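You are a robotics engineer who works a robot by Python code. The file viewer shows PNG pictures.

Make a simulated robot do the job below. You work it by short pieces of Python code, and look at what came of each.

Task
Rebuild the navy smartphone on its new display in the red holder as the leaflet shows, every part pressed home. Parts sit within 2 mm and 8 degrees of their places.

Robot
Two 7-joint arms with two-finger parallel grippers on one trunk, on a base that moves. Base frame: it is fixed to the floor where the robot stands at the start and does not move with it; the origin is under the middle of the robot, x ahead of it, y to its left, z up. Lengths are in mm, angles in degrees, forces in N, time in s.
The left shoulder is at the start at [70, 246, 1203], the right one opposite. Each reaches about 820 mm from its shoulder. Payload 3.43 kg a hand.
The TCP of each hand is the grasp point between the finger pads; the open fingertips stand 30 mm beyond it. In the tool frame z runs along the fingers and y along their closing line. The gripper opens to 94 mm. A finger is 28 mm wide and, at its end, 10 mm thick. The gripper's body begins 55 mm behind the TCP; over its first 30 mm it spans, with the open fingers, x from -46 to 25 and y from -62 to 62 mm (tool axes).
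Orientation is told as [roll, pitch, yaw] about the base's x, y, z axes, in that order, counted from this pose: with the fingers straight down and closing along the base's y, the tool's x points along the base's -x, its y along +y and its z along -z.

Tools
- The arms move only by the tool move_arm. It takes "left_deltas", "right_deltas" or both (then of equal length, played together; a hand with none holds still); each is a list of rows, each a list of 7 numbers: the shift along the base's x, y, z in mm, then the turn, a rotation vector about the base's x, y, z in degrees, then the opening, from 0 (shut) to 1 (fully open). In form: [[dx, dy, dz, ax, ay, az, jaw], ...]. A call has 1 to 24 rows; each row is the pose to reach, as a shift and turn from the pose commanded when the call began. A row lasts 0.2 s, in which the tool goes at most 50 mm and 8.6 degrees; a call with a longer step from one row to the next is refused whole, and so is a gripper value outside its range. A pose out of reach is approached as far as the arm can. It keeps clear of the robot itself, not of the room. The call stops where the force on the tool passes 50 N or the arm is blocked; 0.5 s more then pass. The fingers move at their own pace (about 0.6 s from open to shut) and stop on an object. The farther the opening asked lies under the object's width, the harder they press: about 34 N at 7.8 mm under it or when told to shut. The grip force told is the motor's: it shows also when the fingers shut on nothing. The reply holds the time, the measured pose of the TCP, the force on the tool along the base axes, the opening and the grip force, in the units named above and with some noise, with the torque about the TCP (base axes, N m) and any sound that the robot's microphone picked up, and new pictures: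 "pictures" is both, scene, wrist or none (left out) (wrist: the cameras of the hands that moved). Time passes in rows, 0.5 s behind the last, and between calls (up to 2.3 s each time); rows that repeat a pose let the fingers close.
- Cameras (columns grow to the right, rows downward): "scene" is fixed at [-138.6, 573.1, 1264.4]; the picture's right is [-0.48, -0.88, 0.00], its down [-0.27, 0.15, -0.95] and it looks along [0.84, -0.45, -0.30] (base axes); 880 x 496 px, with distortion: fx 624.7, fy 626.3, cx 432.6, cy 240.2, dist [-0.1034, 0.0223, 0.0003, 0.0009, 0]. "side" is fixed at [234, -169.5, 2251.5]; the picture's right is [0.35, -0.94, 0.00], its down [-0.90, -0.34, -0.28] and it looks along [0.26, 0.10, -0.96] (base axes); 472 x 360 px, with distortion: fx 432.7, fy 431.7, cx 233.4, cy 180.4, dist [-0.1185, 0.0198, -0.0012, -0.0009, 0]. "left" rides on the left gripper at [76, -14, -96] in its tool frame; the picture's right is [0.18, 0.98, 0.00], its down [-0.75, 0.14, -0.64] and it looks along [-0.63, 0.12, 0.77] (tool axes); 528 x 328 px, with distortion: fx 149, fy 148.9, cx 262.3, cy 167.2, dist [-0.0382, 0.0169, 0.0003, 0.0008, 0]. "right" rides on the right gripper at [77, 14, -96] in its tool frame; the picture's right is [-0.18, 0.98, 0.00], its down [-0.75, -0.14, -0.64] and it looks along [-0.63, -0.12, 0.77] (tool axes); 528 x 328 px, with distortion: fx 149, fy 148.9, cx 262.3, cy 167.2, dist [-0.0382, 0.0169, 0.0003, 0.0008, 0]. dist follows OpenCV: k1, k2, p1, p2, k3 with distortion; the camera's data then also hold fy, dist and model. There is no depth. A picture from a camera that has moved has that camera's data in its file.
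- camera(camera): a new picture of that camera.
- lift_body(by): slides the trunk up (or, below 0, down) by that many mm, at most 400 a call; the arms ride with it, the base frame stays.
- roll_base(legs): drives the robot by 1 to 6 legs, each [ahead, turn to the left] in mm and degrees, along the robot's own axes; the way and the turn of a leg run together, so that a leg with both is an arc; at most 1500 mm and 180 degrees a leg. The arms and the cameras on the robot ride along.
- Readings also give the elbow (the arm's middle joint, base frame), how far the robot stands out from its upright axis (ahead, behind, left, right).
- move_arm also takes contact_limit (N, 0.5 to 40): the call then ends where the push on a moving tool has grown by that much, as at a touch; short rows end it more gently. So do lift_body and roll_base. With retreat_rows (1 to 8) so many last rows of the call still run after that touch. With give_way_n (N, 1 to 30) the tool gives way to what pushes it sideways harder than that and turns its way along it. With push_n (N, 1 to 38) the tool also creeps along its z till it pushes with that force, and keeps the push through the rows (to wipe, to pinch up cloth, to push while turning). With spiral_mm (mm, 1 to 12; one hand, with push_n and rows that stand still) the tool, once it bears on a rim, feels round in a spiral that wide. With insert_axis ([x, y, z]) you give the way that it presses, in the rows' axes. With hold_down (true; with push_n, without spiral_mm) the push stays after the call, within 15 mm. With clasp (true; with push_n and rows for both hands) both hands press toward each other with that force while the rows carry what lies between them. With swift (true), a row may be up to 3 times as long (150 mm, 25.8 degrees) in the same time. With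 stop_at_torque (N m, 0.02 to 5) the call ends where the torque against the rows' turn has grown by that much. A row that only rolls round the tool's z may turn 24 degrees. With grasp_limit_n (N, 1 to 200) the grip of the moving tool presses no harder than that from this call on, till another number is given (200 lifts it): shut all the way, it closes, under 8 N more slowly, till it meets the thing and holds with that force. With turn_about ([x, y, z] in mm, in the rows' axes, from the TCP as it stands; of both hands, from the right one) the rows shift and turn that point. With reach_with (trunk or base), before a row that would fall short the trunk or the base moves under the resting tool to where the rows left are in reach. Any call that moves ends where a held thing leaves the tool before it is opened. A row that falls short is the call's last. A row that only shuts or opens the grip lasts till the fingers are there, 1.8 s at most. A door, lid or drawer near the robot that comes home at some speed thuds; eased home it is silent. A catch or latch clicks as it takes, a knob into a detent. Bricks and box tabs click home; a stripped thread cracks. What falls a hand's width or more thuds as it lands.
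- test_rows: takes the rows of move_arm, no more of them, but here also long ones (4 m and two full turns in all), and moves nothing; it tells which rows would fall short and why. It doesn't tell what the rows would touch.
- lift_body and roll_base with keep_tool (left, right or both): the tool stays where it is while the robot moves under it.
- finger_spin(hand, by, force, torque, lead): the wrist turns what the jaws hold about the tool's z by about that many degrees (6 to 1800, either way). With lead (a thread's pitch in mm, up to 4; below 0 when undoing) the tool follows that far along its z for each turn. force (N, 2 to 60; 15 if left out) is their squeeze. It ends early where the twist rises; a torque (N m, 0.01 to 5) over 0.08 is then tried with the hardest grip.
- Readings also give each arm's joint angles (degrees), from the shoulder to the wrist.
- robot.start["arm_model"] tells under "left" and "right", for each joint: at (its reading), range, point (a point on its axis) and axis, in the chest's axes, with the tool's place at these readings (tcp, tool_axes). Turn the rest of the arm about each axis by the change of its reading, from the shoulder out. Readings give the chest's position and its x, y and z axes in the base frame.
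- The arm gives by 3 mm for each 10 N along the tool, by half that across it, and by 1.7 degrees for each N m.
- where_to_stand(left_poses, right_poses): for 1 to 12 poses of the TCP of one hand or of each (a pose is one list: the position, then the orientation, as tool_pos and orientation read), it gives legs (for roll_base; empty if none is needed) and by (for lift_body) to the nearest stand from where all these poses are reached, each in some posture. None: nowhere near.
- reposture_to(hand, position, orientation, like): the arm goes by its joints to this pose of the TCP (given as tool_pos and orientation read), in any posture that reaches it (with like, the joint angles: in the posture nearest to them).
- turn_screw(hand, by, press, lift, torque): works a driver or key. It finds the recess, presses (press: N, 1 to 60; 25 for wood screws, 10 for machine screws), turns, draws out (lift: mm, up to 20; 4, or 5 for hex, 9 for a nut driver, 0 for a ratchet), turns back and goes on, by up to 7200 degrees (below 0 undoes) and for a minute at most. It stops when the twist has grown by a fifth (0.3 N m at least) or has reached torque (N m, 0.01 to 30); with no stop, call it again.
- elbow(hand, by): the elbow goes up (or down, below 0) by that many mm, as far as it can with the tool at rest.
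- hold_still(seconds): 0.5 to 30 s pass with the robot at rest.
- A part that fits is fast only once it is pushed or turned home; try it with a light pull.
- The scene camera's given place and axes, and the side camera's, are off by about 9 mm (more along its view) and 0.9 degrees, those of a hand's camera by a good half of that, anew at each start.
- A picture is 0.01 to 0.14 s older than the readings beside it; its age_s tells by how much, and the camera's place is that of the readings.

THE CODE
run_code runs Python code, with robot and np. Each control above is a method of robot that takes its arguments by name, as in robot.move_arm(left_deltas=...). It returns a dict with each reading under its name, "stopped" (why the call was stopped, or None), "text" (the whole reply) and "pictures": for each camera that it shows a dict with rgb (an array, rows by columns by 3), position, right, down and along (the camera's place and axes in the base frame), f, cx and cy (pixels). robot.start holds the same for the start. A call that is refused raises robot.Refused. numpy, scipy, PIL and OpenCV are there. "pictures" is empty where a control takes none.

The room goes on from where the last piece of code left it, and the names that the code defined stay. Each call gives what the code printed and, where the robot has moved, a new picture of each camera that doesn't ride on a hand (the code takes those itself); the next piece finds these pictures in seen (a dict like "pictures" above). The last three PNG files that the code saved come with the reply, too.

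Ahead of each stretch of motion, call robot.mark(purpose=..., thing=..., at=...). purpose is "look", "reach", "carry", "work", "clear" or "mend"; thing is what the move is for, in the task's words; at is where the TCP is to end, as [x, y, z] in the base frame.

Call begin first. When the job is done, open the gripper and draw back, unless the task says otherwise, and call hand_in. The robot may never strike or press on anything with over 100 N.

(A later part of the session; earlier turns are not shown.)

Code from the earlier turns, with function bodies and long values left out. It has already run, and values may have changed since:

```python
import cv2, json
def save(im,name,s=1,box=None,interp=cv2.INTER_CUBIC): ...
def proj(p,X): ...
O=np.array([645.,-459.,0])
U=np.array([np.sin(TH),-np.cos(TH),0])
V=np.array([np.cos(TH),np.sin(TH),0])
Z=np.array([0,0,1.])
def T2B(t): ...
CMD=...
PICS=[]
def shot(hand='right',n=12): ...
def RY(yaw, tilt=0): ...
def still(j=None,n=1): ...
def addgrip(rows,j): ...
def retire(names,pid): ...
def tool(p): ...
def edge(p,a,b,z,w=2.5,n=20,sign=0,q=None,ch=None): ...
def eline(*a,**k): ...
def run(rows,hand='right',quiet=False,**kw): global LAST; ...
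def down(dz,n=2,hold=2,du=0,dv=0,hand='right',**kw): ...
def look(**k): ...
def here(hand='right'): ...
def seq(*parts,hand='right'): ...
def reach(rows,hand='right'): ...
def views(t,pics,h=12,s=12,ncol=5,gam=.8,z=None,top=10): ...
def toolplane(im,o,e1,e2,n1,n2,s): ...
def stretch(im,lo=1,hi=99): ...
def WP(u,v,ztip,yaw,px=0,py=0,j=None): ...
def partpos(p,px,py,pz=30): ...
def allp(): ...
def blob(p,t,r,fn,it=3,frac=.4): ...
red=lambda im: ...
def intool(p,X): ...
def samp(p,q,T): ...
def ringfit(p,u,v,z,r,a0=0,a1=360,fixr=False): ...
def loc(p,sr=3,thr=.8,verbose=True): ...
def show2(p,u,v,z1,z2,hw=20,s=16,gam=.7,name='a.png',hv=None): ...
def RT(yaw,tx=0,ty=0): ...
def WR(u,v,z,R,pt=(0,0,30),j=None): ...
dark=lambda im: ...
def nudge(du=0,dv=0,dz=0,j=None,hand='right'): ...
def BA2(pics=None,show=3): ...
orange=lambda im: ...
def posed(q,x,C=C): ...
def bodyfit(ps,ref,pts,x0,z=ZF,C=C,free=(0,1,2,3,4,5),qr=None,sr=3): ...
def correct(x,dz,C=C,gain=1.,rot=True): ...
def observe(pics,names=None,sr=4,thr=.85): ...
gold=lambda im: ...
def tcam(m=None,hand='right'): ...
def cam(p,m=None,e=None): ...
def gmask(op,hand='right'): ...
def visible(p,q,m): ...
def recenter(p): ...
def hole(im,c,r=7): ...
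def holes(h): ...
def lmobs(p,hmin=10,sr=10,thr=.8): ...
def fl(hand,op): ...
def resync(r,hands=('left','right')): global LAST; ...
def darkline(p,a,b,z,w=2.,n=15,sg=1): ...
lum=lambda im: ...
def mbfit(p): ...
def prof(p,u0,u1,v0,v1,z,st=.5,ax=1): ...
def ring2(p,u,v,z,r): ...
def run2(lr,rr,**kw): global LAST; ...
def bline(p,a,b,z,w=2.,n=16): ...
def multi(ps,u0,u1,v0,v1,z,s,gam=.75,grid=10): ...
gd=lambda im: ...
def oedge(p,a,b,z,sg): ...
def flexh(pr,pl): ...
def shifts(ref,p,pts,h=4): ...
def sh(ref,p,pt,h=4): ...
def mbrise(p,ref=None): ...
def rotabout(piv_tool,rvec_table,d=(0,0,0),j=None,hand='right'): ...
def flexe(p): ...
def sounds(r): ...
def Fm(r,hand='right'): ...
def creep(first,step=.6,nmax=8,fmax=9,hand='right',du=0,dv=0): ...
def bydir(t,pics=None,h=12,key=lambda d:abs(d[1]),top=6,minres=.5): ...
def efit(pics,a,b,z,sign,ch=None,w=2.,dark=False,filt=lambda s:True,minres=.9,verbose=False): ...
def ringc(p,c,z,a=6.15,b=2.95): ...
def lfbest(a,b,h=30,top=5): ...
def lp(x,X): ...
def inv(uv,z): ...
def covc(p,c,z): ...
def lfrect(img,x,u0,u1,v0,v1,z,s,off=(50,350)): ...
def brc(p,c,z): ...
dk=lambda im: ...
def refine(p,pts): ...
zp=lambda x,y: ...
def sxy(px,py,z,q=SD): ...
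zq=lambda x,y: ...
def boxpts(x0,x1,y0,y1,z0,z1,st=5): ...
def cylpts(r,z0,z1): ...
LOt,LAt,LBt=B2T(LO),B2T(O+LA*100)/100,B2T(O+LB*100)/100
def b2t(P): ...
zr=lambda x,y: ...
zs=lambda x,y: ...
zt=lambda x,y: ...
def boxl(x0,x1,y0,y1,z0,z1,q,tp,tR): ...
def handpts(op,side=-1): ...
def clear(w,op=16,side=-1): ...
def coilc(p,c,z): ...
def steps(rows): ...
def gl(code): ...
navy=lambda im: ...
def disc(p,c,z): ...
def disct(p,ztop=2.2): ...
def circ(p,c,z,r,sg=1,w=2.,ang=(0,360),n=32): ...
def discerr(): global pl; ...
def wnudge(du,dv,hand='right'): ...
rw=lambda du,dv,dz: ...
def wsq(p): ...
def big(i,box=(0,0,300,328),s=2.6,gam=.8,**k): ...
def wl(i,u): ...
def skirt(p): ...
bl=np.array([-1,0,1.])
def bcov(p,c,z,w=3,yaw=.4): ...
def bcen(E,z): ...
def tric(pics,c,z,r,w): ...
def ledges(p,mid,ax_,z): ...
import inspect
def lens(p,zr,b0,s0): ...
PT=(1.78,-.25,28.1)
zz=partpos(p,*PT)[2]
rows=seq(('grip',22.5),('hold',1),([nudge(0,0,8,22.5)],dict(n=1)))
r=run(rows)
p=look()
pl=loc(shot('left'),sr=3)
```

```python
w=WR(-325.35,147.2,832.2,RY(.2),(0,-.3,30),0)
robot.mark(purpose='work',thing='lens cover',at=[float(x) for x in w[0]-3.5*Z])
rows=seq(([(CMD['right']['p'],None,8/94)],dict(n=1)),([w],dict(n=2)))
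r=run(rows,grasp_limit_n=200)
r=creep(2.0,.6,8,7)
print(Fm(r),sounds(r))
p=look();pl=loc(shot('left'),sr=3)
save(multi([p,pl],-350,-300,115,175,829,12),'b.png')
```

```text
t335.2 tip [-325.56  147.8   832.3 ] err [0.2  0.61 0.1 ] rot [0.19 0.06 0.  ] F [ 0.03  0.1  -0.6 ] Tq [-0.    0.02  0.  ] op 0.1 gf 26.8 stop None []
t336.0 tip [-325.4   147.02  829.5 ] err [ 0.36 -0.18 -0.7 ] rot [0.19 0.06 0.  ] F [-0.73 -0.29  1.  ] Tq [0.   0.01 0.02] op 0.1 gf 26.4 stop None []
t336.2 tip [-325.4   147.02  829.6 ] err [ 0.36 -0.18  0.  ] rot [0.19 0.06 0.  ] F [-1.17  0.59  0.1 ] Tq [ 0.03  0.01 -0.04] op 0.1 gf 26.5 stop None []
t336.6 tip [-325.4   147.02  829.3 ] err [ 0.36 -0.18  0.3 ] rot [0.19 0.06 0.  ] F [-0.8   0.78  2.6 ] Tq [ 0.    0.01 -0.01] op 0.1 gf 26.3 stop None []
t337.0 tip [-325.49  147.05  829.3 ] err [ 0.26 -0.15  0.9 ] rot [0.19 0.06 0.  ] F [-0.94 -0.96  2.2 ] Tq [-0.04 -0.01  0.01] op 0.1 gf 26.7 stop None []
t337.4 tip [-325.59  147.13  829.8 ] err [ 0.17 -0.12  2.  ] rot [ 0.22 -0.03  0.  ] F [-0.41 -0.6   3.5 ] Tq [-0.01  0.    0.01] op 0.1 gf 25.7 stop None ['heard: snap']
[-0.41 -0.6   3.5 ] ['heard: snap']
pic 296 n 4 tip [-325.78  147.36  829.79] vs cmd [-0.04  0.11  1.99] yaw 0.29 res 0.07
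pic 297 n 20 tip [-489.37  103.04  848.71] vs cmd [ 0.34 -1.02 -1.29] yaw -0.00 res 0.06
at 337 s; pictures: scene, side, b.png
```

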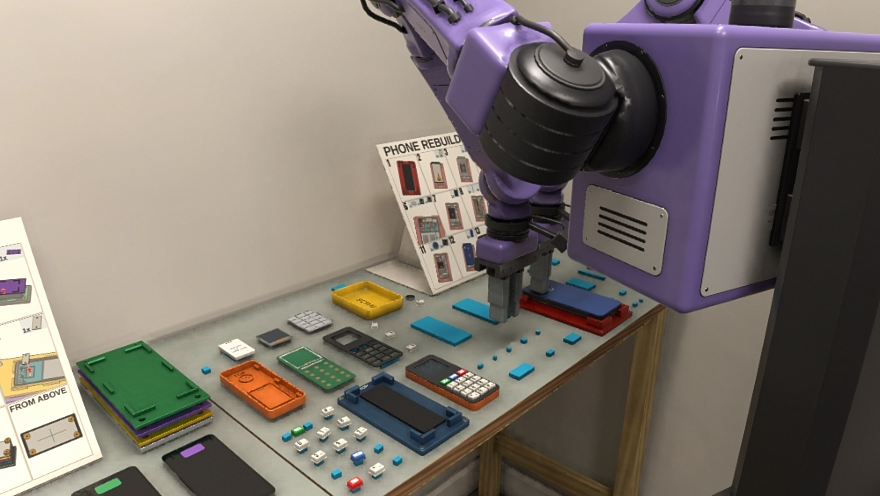

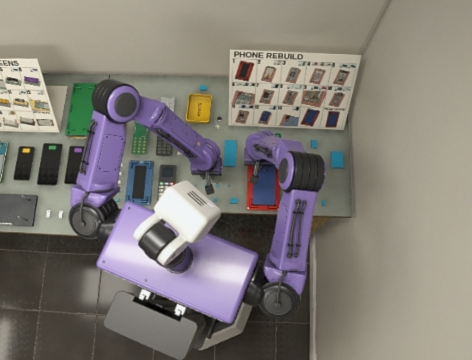

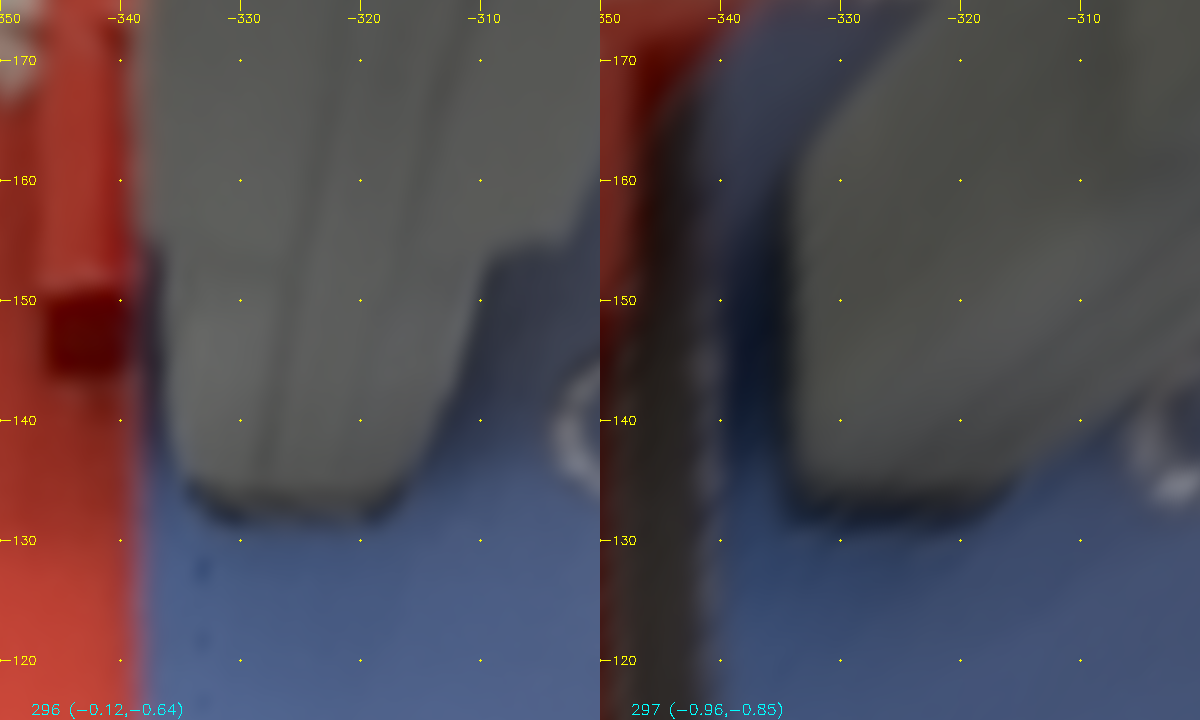

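```python
w=nudge(0,6,26,50)
robot.mark(purpose='clear',thing='lens cover',at=[float(x) for x in w[0]])
rows=seq(([nudge(0,0,8,0),w],dict(n=3)))
r=run(rows);print(Fm(r),sounds(r))
p=look();pl=loc(shot('left'),sr=3)
for z in (828.4,828.8,829.2,829.6,830.,830.4):
    print(z,circ(p,(-325.5,138.6),z,3.4,-1,1.5),circ(pl,(-325.3,138.8),z,3.4,-1,1.5),'|',circ(p,(-325.5,153.8),z,5,-1,1.5),circ(pl,(-325.3,154),z,5,-1,1.5))
print(eline(p,(-337.8,80),(-338,125),827.15,w=3,sign=1,ch=bl),eline(p,(-260.3,100),(-260.5,130),827.15,w=3,sign=-1,ch=bl))
save(multi([p,pl],-350,-285,115,185,829.2,10),'b.png');save(p['rgb'],'a.png',2);save(pl['rgb'],'c.png',5,(0,0,200,200))
```

```text
t338.6 tip [-325.91  154.66  854.7 ] err [-0.2   1.47  0.9 ] rot [0.09 0.03 0.1 ] F [-0.44 -0.38  0.2 ] Tq [0.02 0.02 0.03] op 49.7 gf 0.0 stop None []
[-0.44 -0.38  0.2 ] []
pic 298 n 4 tip [-325.52  153.87  854.3 ] vs cmd [0.2  0.69 0.5 ] yaw 0.38 res 0.03
pic 299 n 22 tip [-489.28  103.47  848.68] vs cmd [ 0.43 -0.57 -1.32] yaw -0.01 res 0.06
828.4 [-325.25  138.74    3.45] [-324.3   139.31    3.52] | [-325.28  153.99    4.9 ] [-324.18  154.65    5.12]
828.8 [-325.29  138.55    3.45] [-324.67  139.02    3.51] | [-325.31  153.76    4.89] [-324.57  154.32    5.11]
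829.2 [-325.33  138.38    3.43] [-325.04  138.72    3.5 ] | [-325.35  153.54    4.87] [-324.95  153.96    5.11]
829.6 [-325.38  138.21    3.42] [-325.42  138.43    3.5 ] | [-325.39  153.32    4.86] [-325.34  153.63    5.1 ]
830.0 [-325.41  138.03    3.42] [-325.79  138.12    3.51] | [-325.43  153.09    4.85] [-325.73  153.27    5.09]
830.4 [-325.45  137.85    3.41] [-326.16  137.82    3.51] | [-325.48  152.88    4.84] [-326.11  152.93    5.09]
(array([-338.28,  102.5 ]), np.float64(0.34), np.float64(0.04)) (array([-259.83,  115.  ]), np.float64(0.21), np.float64(0.03))
at 339 s; pictures: scene, side, b.png, a.png, c.png
```

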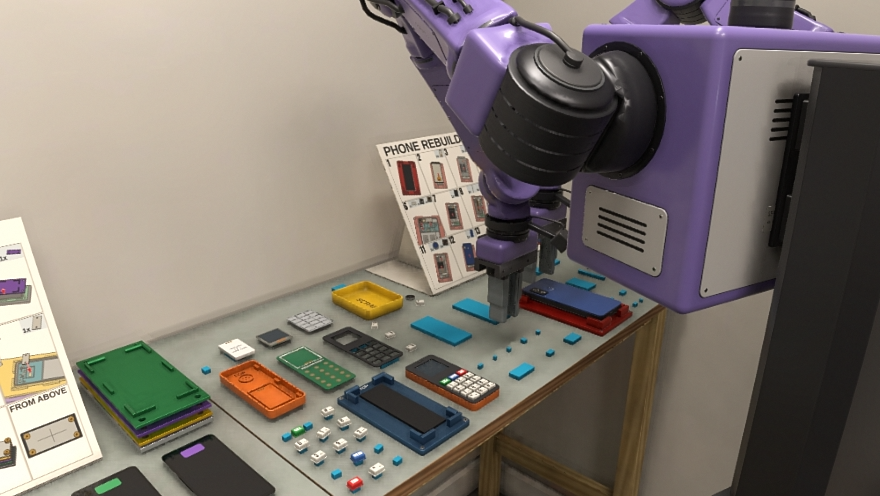

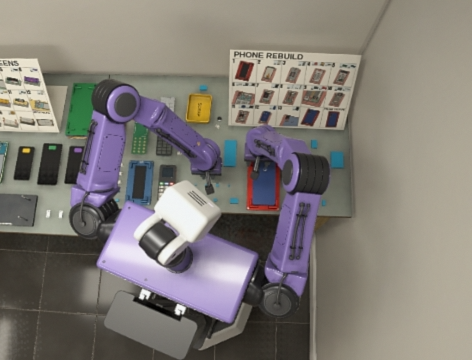

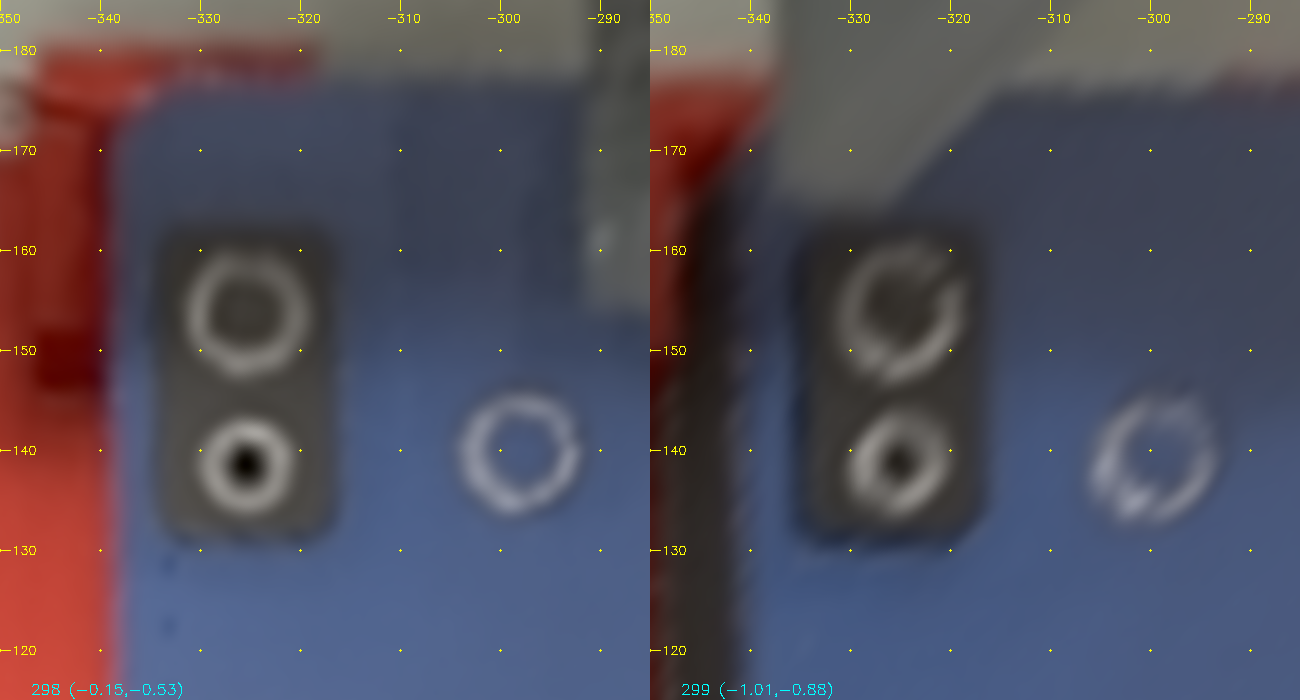

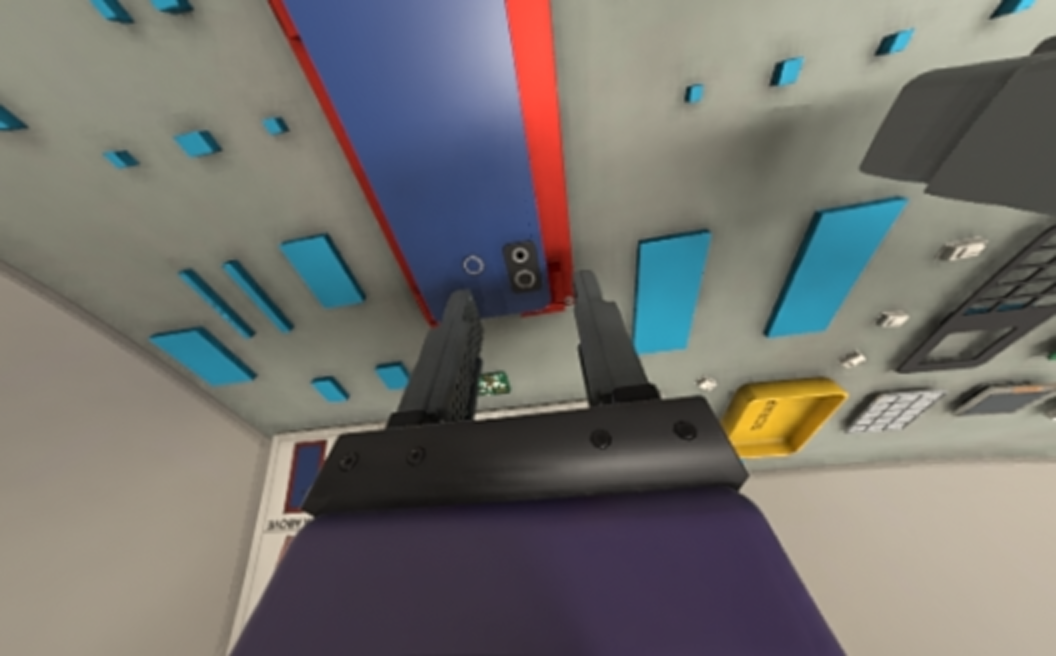

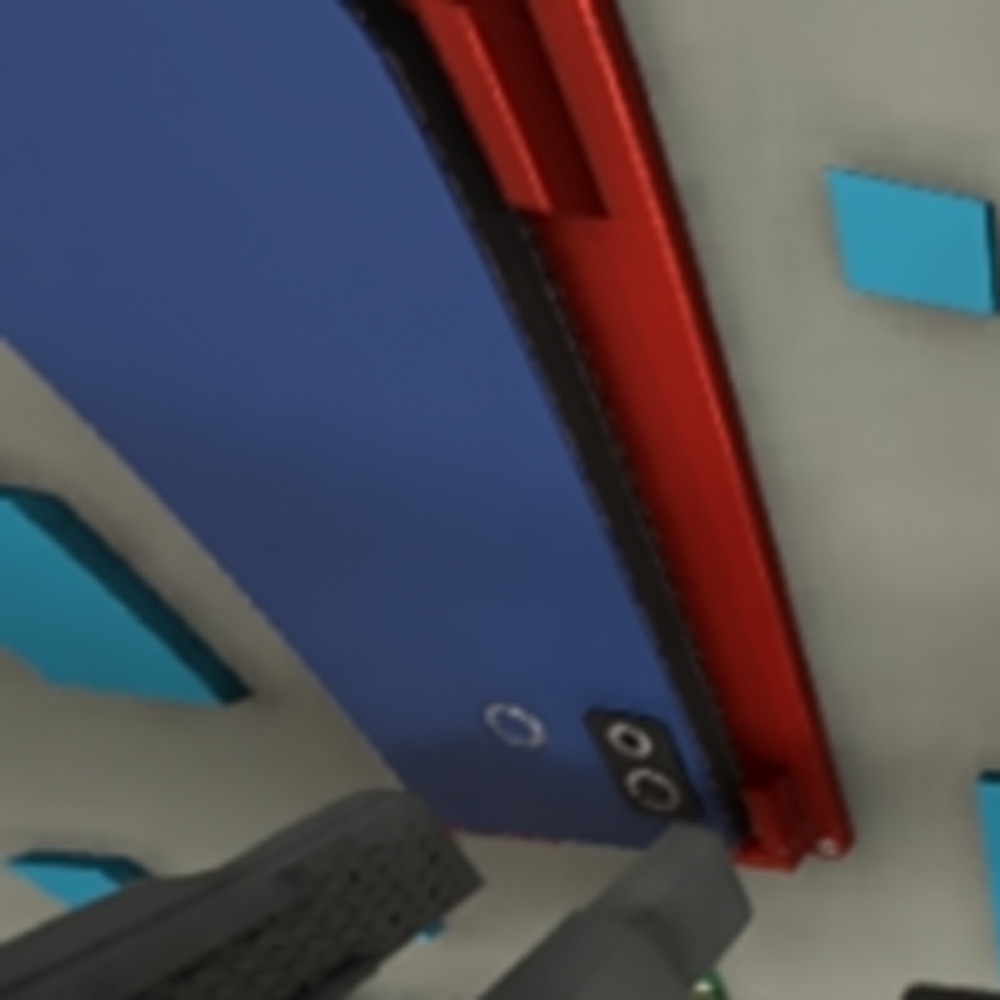

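```python
for z in (827.2,827.6,828.0):
    print(z,circ(p,(-297.5,140.7),z,5.2,-1,1.5),circ(pl,(-297.5,140.9),z,5.2,-1,1.5))
for q in (PICS[280],PICS[285],pl): 
    print(q['id']);bcov(q,(-299,96.7),827.15)
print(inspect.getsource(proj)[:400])
def leaf(q,a0,a1,b0,b1,s):
    A,B=np.meshgrid(np.arange(a0,a1,1/s),np.arange(b1,b0,-1/s))
    T=LOt+A[...,None]*LAt+B[...,None]*LBt
    X=O+T[...,:1]*U+T[...,1:2]*V+T[...,2:]*Z
    uv=proj(cam(q),X.reshape(-1,3)).reshape(*A.shape,2).astype(np.float32)
    return cv2.remap(q['rgb'].astype(np.float32),uv[...,0],uv[...,1],cv2.INTER_CUBIC)
best=[]
for q in PICS:
    try:
        cq=cam(q);X=T2B(LOt+300*LAt+50*LBt);d=X-np.array(cq['position']);uv=proj(cq,X[None])[0]
        if d@np.array(cq['along'])>0 and 20<uv[0]<508 and 20<uv[1]<308: best.append((round(np.linalg.norm(d)),q['id'],uv.round(0).tolist()))
    except Exception as e: pass
print(sorted(best)[:10])
ims=[leaf(PICS[i],165,430,-5,110,4) for _,i,_ in sorted(best)[:2]]
save(np.vstack(ims),'a.png')
```

```text
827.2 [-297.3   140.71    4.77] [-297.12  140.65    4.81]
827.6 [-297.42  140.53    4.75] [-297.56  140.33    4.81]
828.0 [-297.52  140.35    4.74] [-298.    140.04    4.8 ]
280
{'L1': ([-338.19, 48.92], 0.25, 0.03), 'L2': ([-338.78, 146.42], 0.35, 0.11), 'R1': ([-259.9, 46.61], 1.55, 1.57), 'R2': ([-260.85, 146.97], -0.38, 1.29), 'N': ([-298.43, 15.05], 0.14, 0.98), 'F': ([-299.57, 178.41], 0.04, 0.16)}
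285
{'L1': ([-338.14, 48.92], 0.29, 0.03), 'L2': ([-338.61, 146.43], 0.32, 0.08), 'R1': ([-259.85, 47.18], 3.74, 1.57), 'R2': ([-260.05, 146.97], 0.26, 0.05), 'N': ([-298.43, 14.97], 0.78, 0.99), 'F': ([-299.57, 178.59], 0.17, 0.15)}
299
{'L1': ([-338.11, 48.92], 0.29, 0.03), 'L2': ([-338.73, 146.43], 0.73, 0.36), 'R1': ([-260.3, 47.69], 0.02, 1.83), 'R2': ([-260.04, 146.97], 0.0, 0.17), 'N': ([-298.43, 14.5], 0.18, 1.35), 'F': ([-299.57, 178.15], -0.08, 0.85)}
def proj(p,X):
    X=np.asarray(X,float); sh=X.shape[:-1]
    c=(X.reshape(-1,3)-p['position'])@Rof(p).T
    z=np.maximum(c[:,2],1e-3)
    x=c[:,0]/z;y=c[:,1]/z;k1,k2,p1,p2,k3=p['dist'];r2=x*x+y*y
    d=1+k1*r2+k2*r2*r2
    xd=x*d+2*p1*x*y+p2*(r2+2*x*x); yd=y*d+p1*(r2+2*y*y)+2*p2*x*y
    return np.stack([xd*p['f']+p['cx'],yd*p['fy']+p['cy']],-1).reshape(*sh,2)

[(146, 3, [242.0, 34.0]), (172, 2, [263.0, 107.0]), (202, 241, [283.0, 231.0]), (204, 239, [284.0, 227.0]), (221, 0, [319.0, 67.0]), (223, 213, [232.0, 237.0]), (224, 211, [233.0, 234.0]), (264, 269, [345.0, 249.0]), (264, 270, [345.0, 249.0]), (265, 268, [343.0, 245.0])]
at 339 s; pictures: a.png
```

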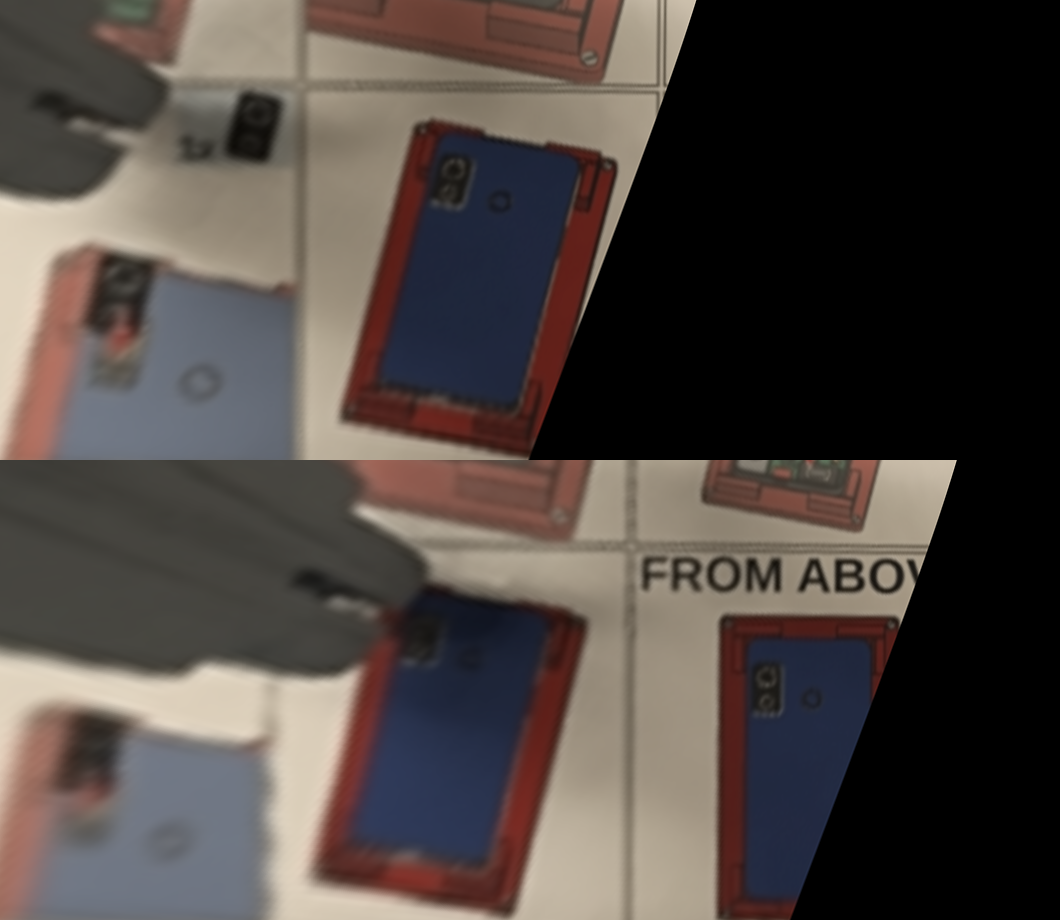

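```python
wr=nudge(10,-70,90,94);wl=nudge(-10,-30,90,94,hand='left')
rr=seq(([nudge(0,-8,25,65),wr],dict(n=5)),hand='right');rl=seq(([nudge(0,-3,25,40,hand='left'),wl],dict(n=5)),hand='left')
print(steps(rr),steps(rl))
t=robot.test_rows(left_deltas=rl,right_deltas=rr)['text'];print(t)
if t.startswith('every'):
    robot.mark(purpose='clear',thing='navy smartphone',at=[float(x) for x in wr[0]])
    r=robot.move_arm(left_deltas=rl,right_deltas=rr);LAST=r
    for h,w in(('right',wr),('left',wl)): CMD[h]['p']=w[0].copy();CMD[h]['j']=1.
    print(r['text'])
    p=look();pl=loc(shot('left'),sr=3)
    save(np.vstack([p['rgb'],pl['rgb']]),'a.png',2)
    save(multi([p,pl],-365,-235,-5,200,827.15,4.5,grid=20),'b.png')
```

```text
[(16, np.float64(0.0)), (28, np.float64(0.0)), (29, np.float64(0.0)), (29, np.float64(0.0)), (13, np.float64(0.0))] [(13, np.float64(0.0)), (24, np.float64(0.0)), (24, np.float64(0.0)), (24, np.float64(0.0)), (11, np.float64(0.0))]
every row is in reach
time_s: 340.2
left_tool_pos: [559.8, 38.6, 969.0]
left_orientation: [-0.6, 0.0, 17.9]
left_contact_force: [0.5, -1.5, 0.2]
left_ft_torque: [0.04, 0.01, 0.01]
left_opening: 93.7
left_grip_force: 0.1
left_joint angles: [138.0, 16.5, 41.8, 131.9, -52.0, -48.5, 116.0]
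left_elbow: [512.7, 272.8, 1397.5]
right_tool_pos: [628.8, -134.2, 973.6]
right_orientation: [0.2, 0.1, 18.3]
right_contact_force: [0.6, 0.1, -0.4]
right_ft_torque: [0.04, 0.0, 0.0]
right_opening: 93.6
right_grip_force: 0.0
right_joint angles: [145.5, 1.0, 28.0, 119.0, -19.6, -39.1, 38.5]
right_elbow: [473.2, -276.8, 1428.8]
left joints allow a turn about the tool's z of: [320.0, -120.0]
right joints allow a turn about the tool's z of: [90.0, -260.0]
trunk travel left (down, up): [-783.0, 57.0]
robot x, y, heading: [230.1, -27.6, -1.6]
stands out: [463.0, 272.0, 383.0, 310.0]
chest position: [227.8, -30.8, 1203.6]
chest axes: [[0.9995, -0.0305, -0.0005], [0.0305, 0.9995, 0.0001], [0.0005, -0.0001, 1.0]]
pic 300 n 14 tip [-315.58   84.2   943.57] vs cmd [ 0.16  1.04 -0.23] yaw 0.45 res 0.06
pic 301 n 52 tip [-499.58   73.19  939.58] vs cmd [ 0.13 -0.85 -0.42] yaw -0.05 res 0.07
at 340 s; pictures: scene, side, a.png, b.png
```

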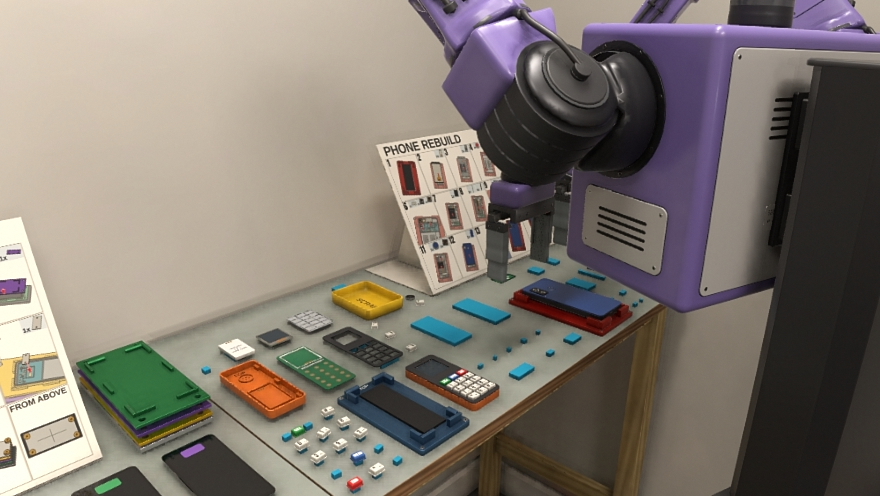

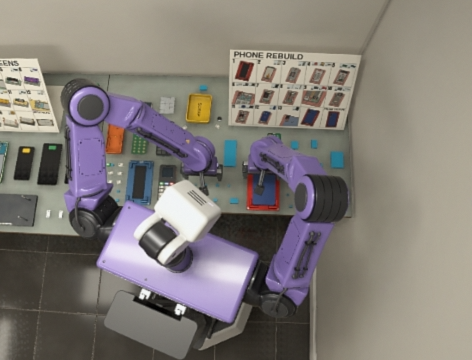

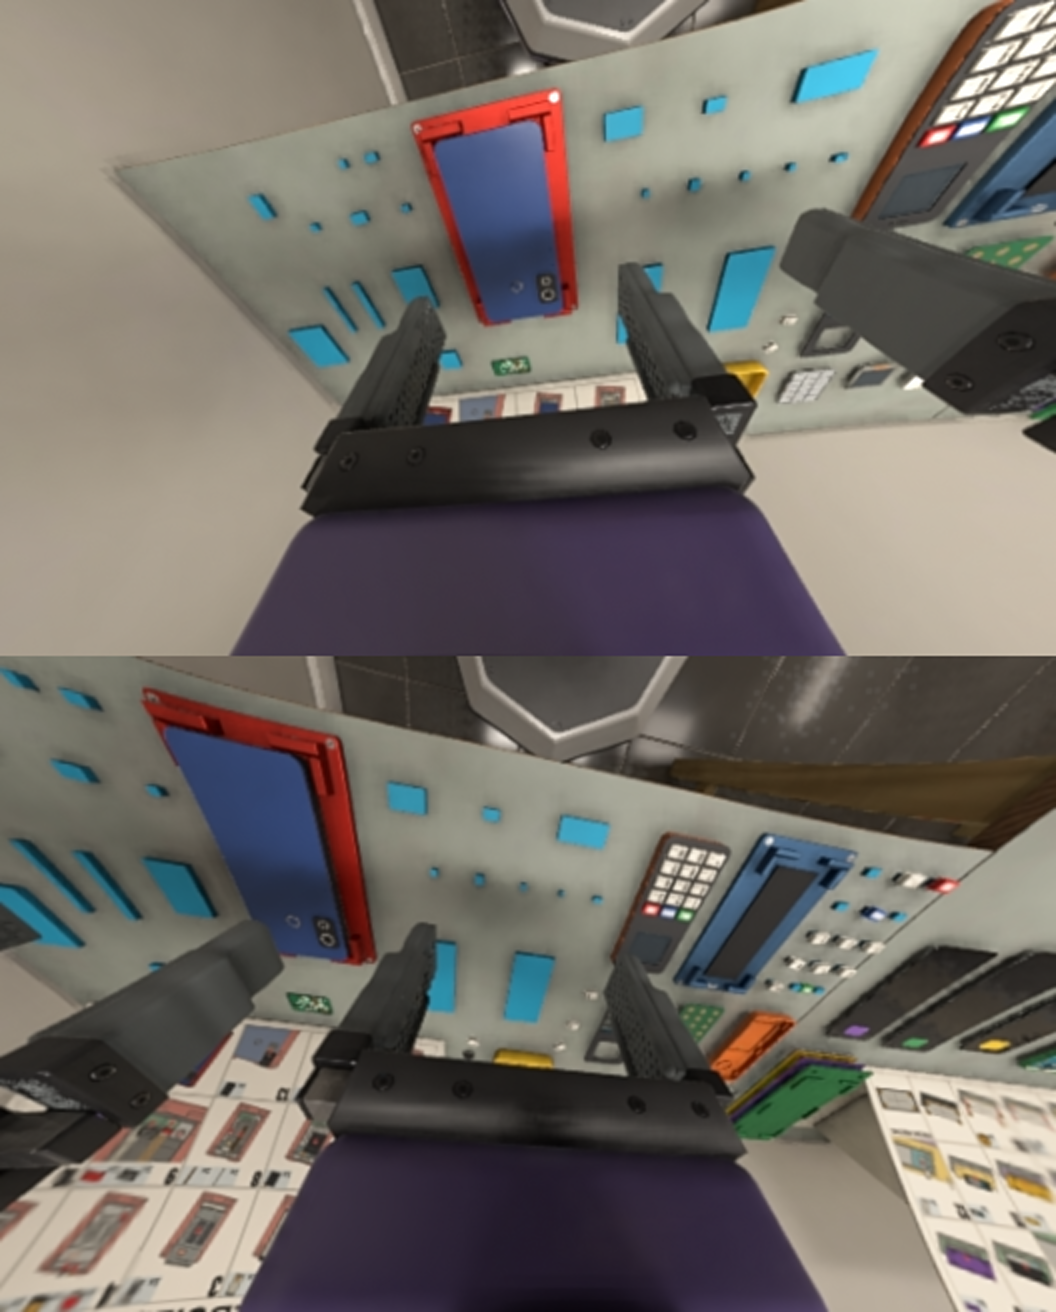

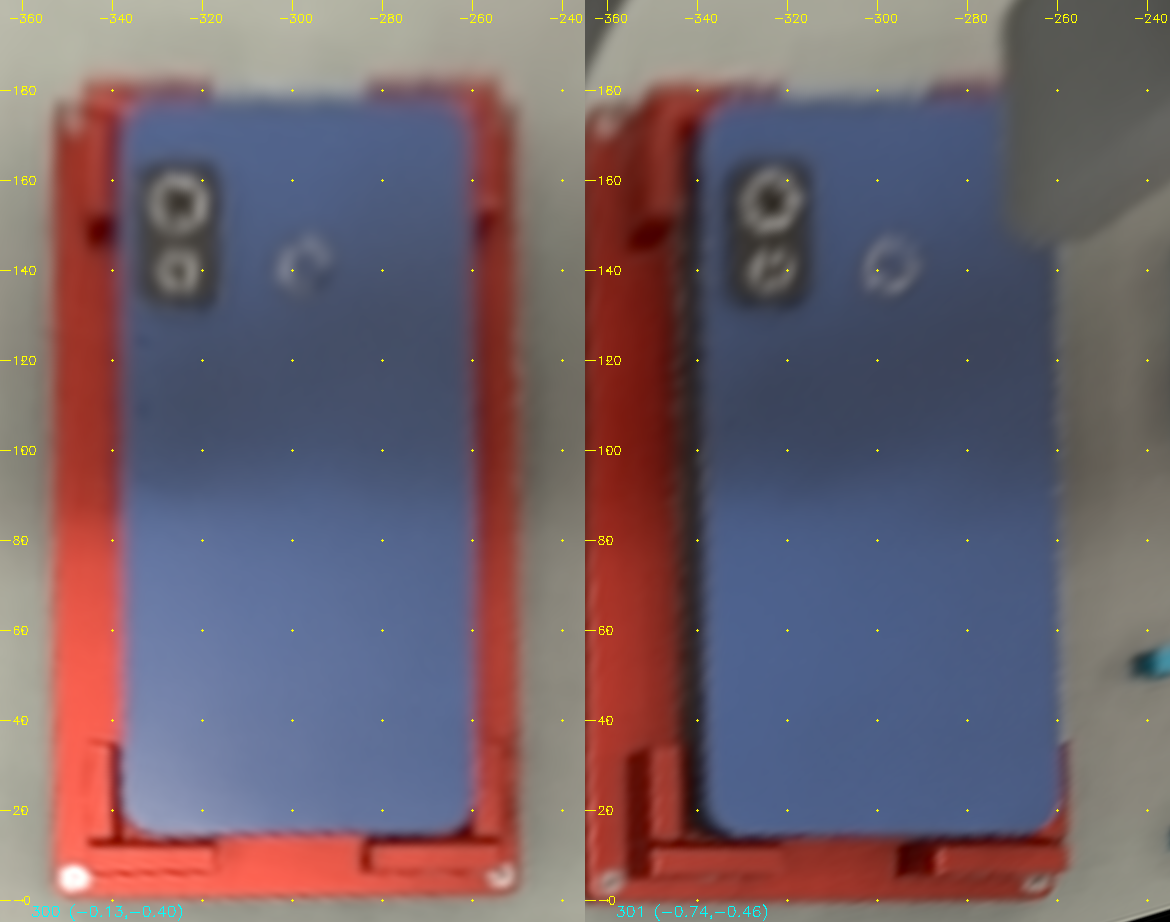

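Request:
hand_in()

```text
Handed in.
```

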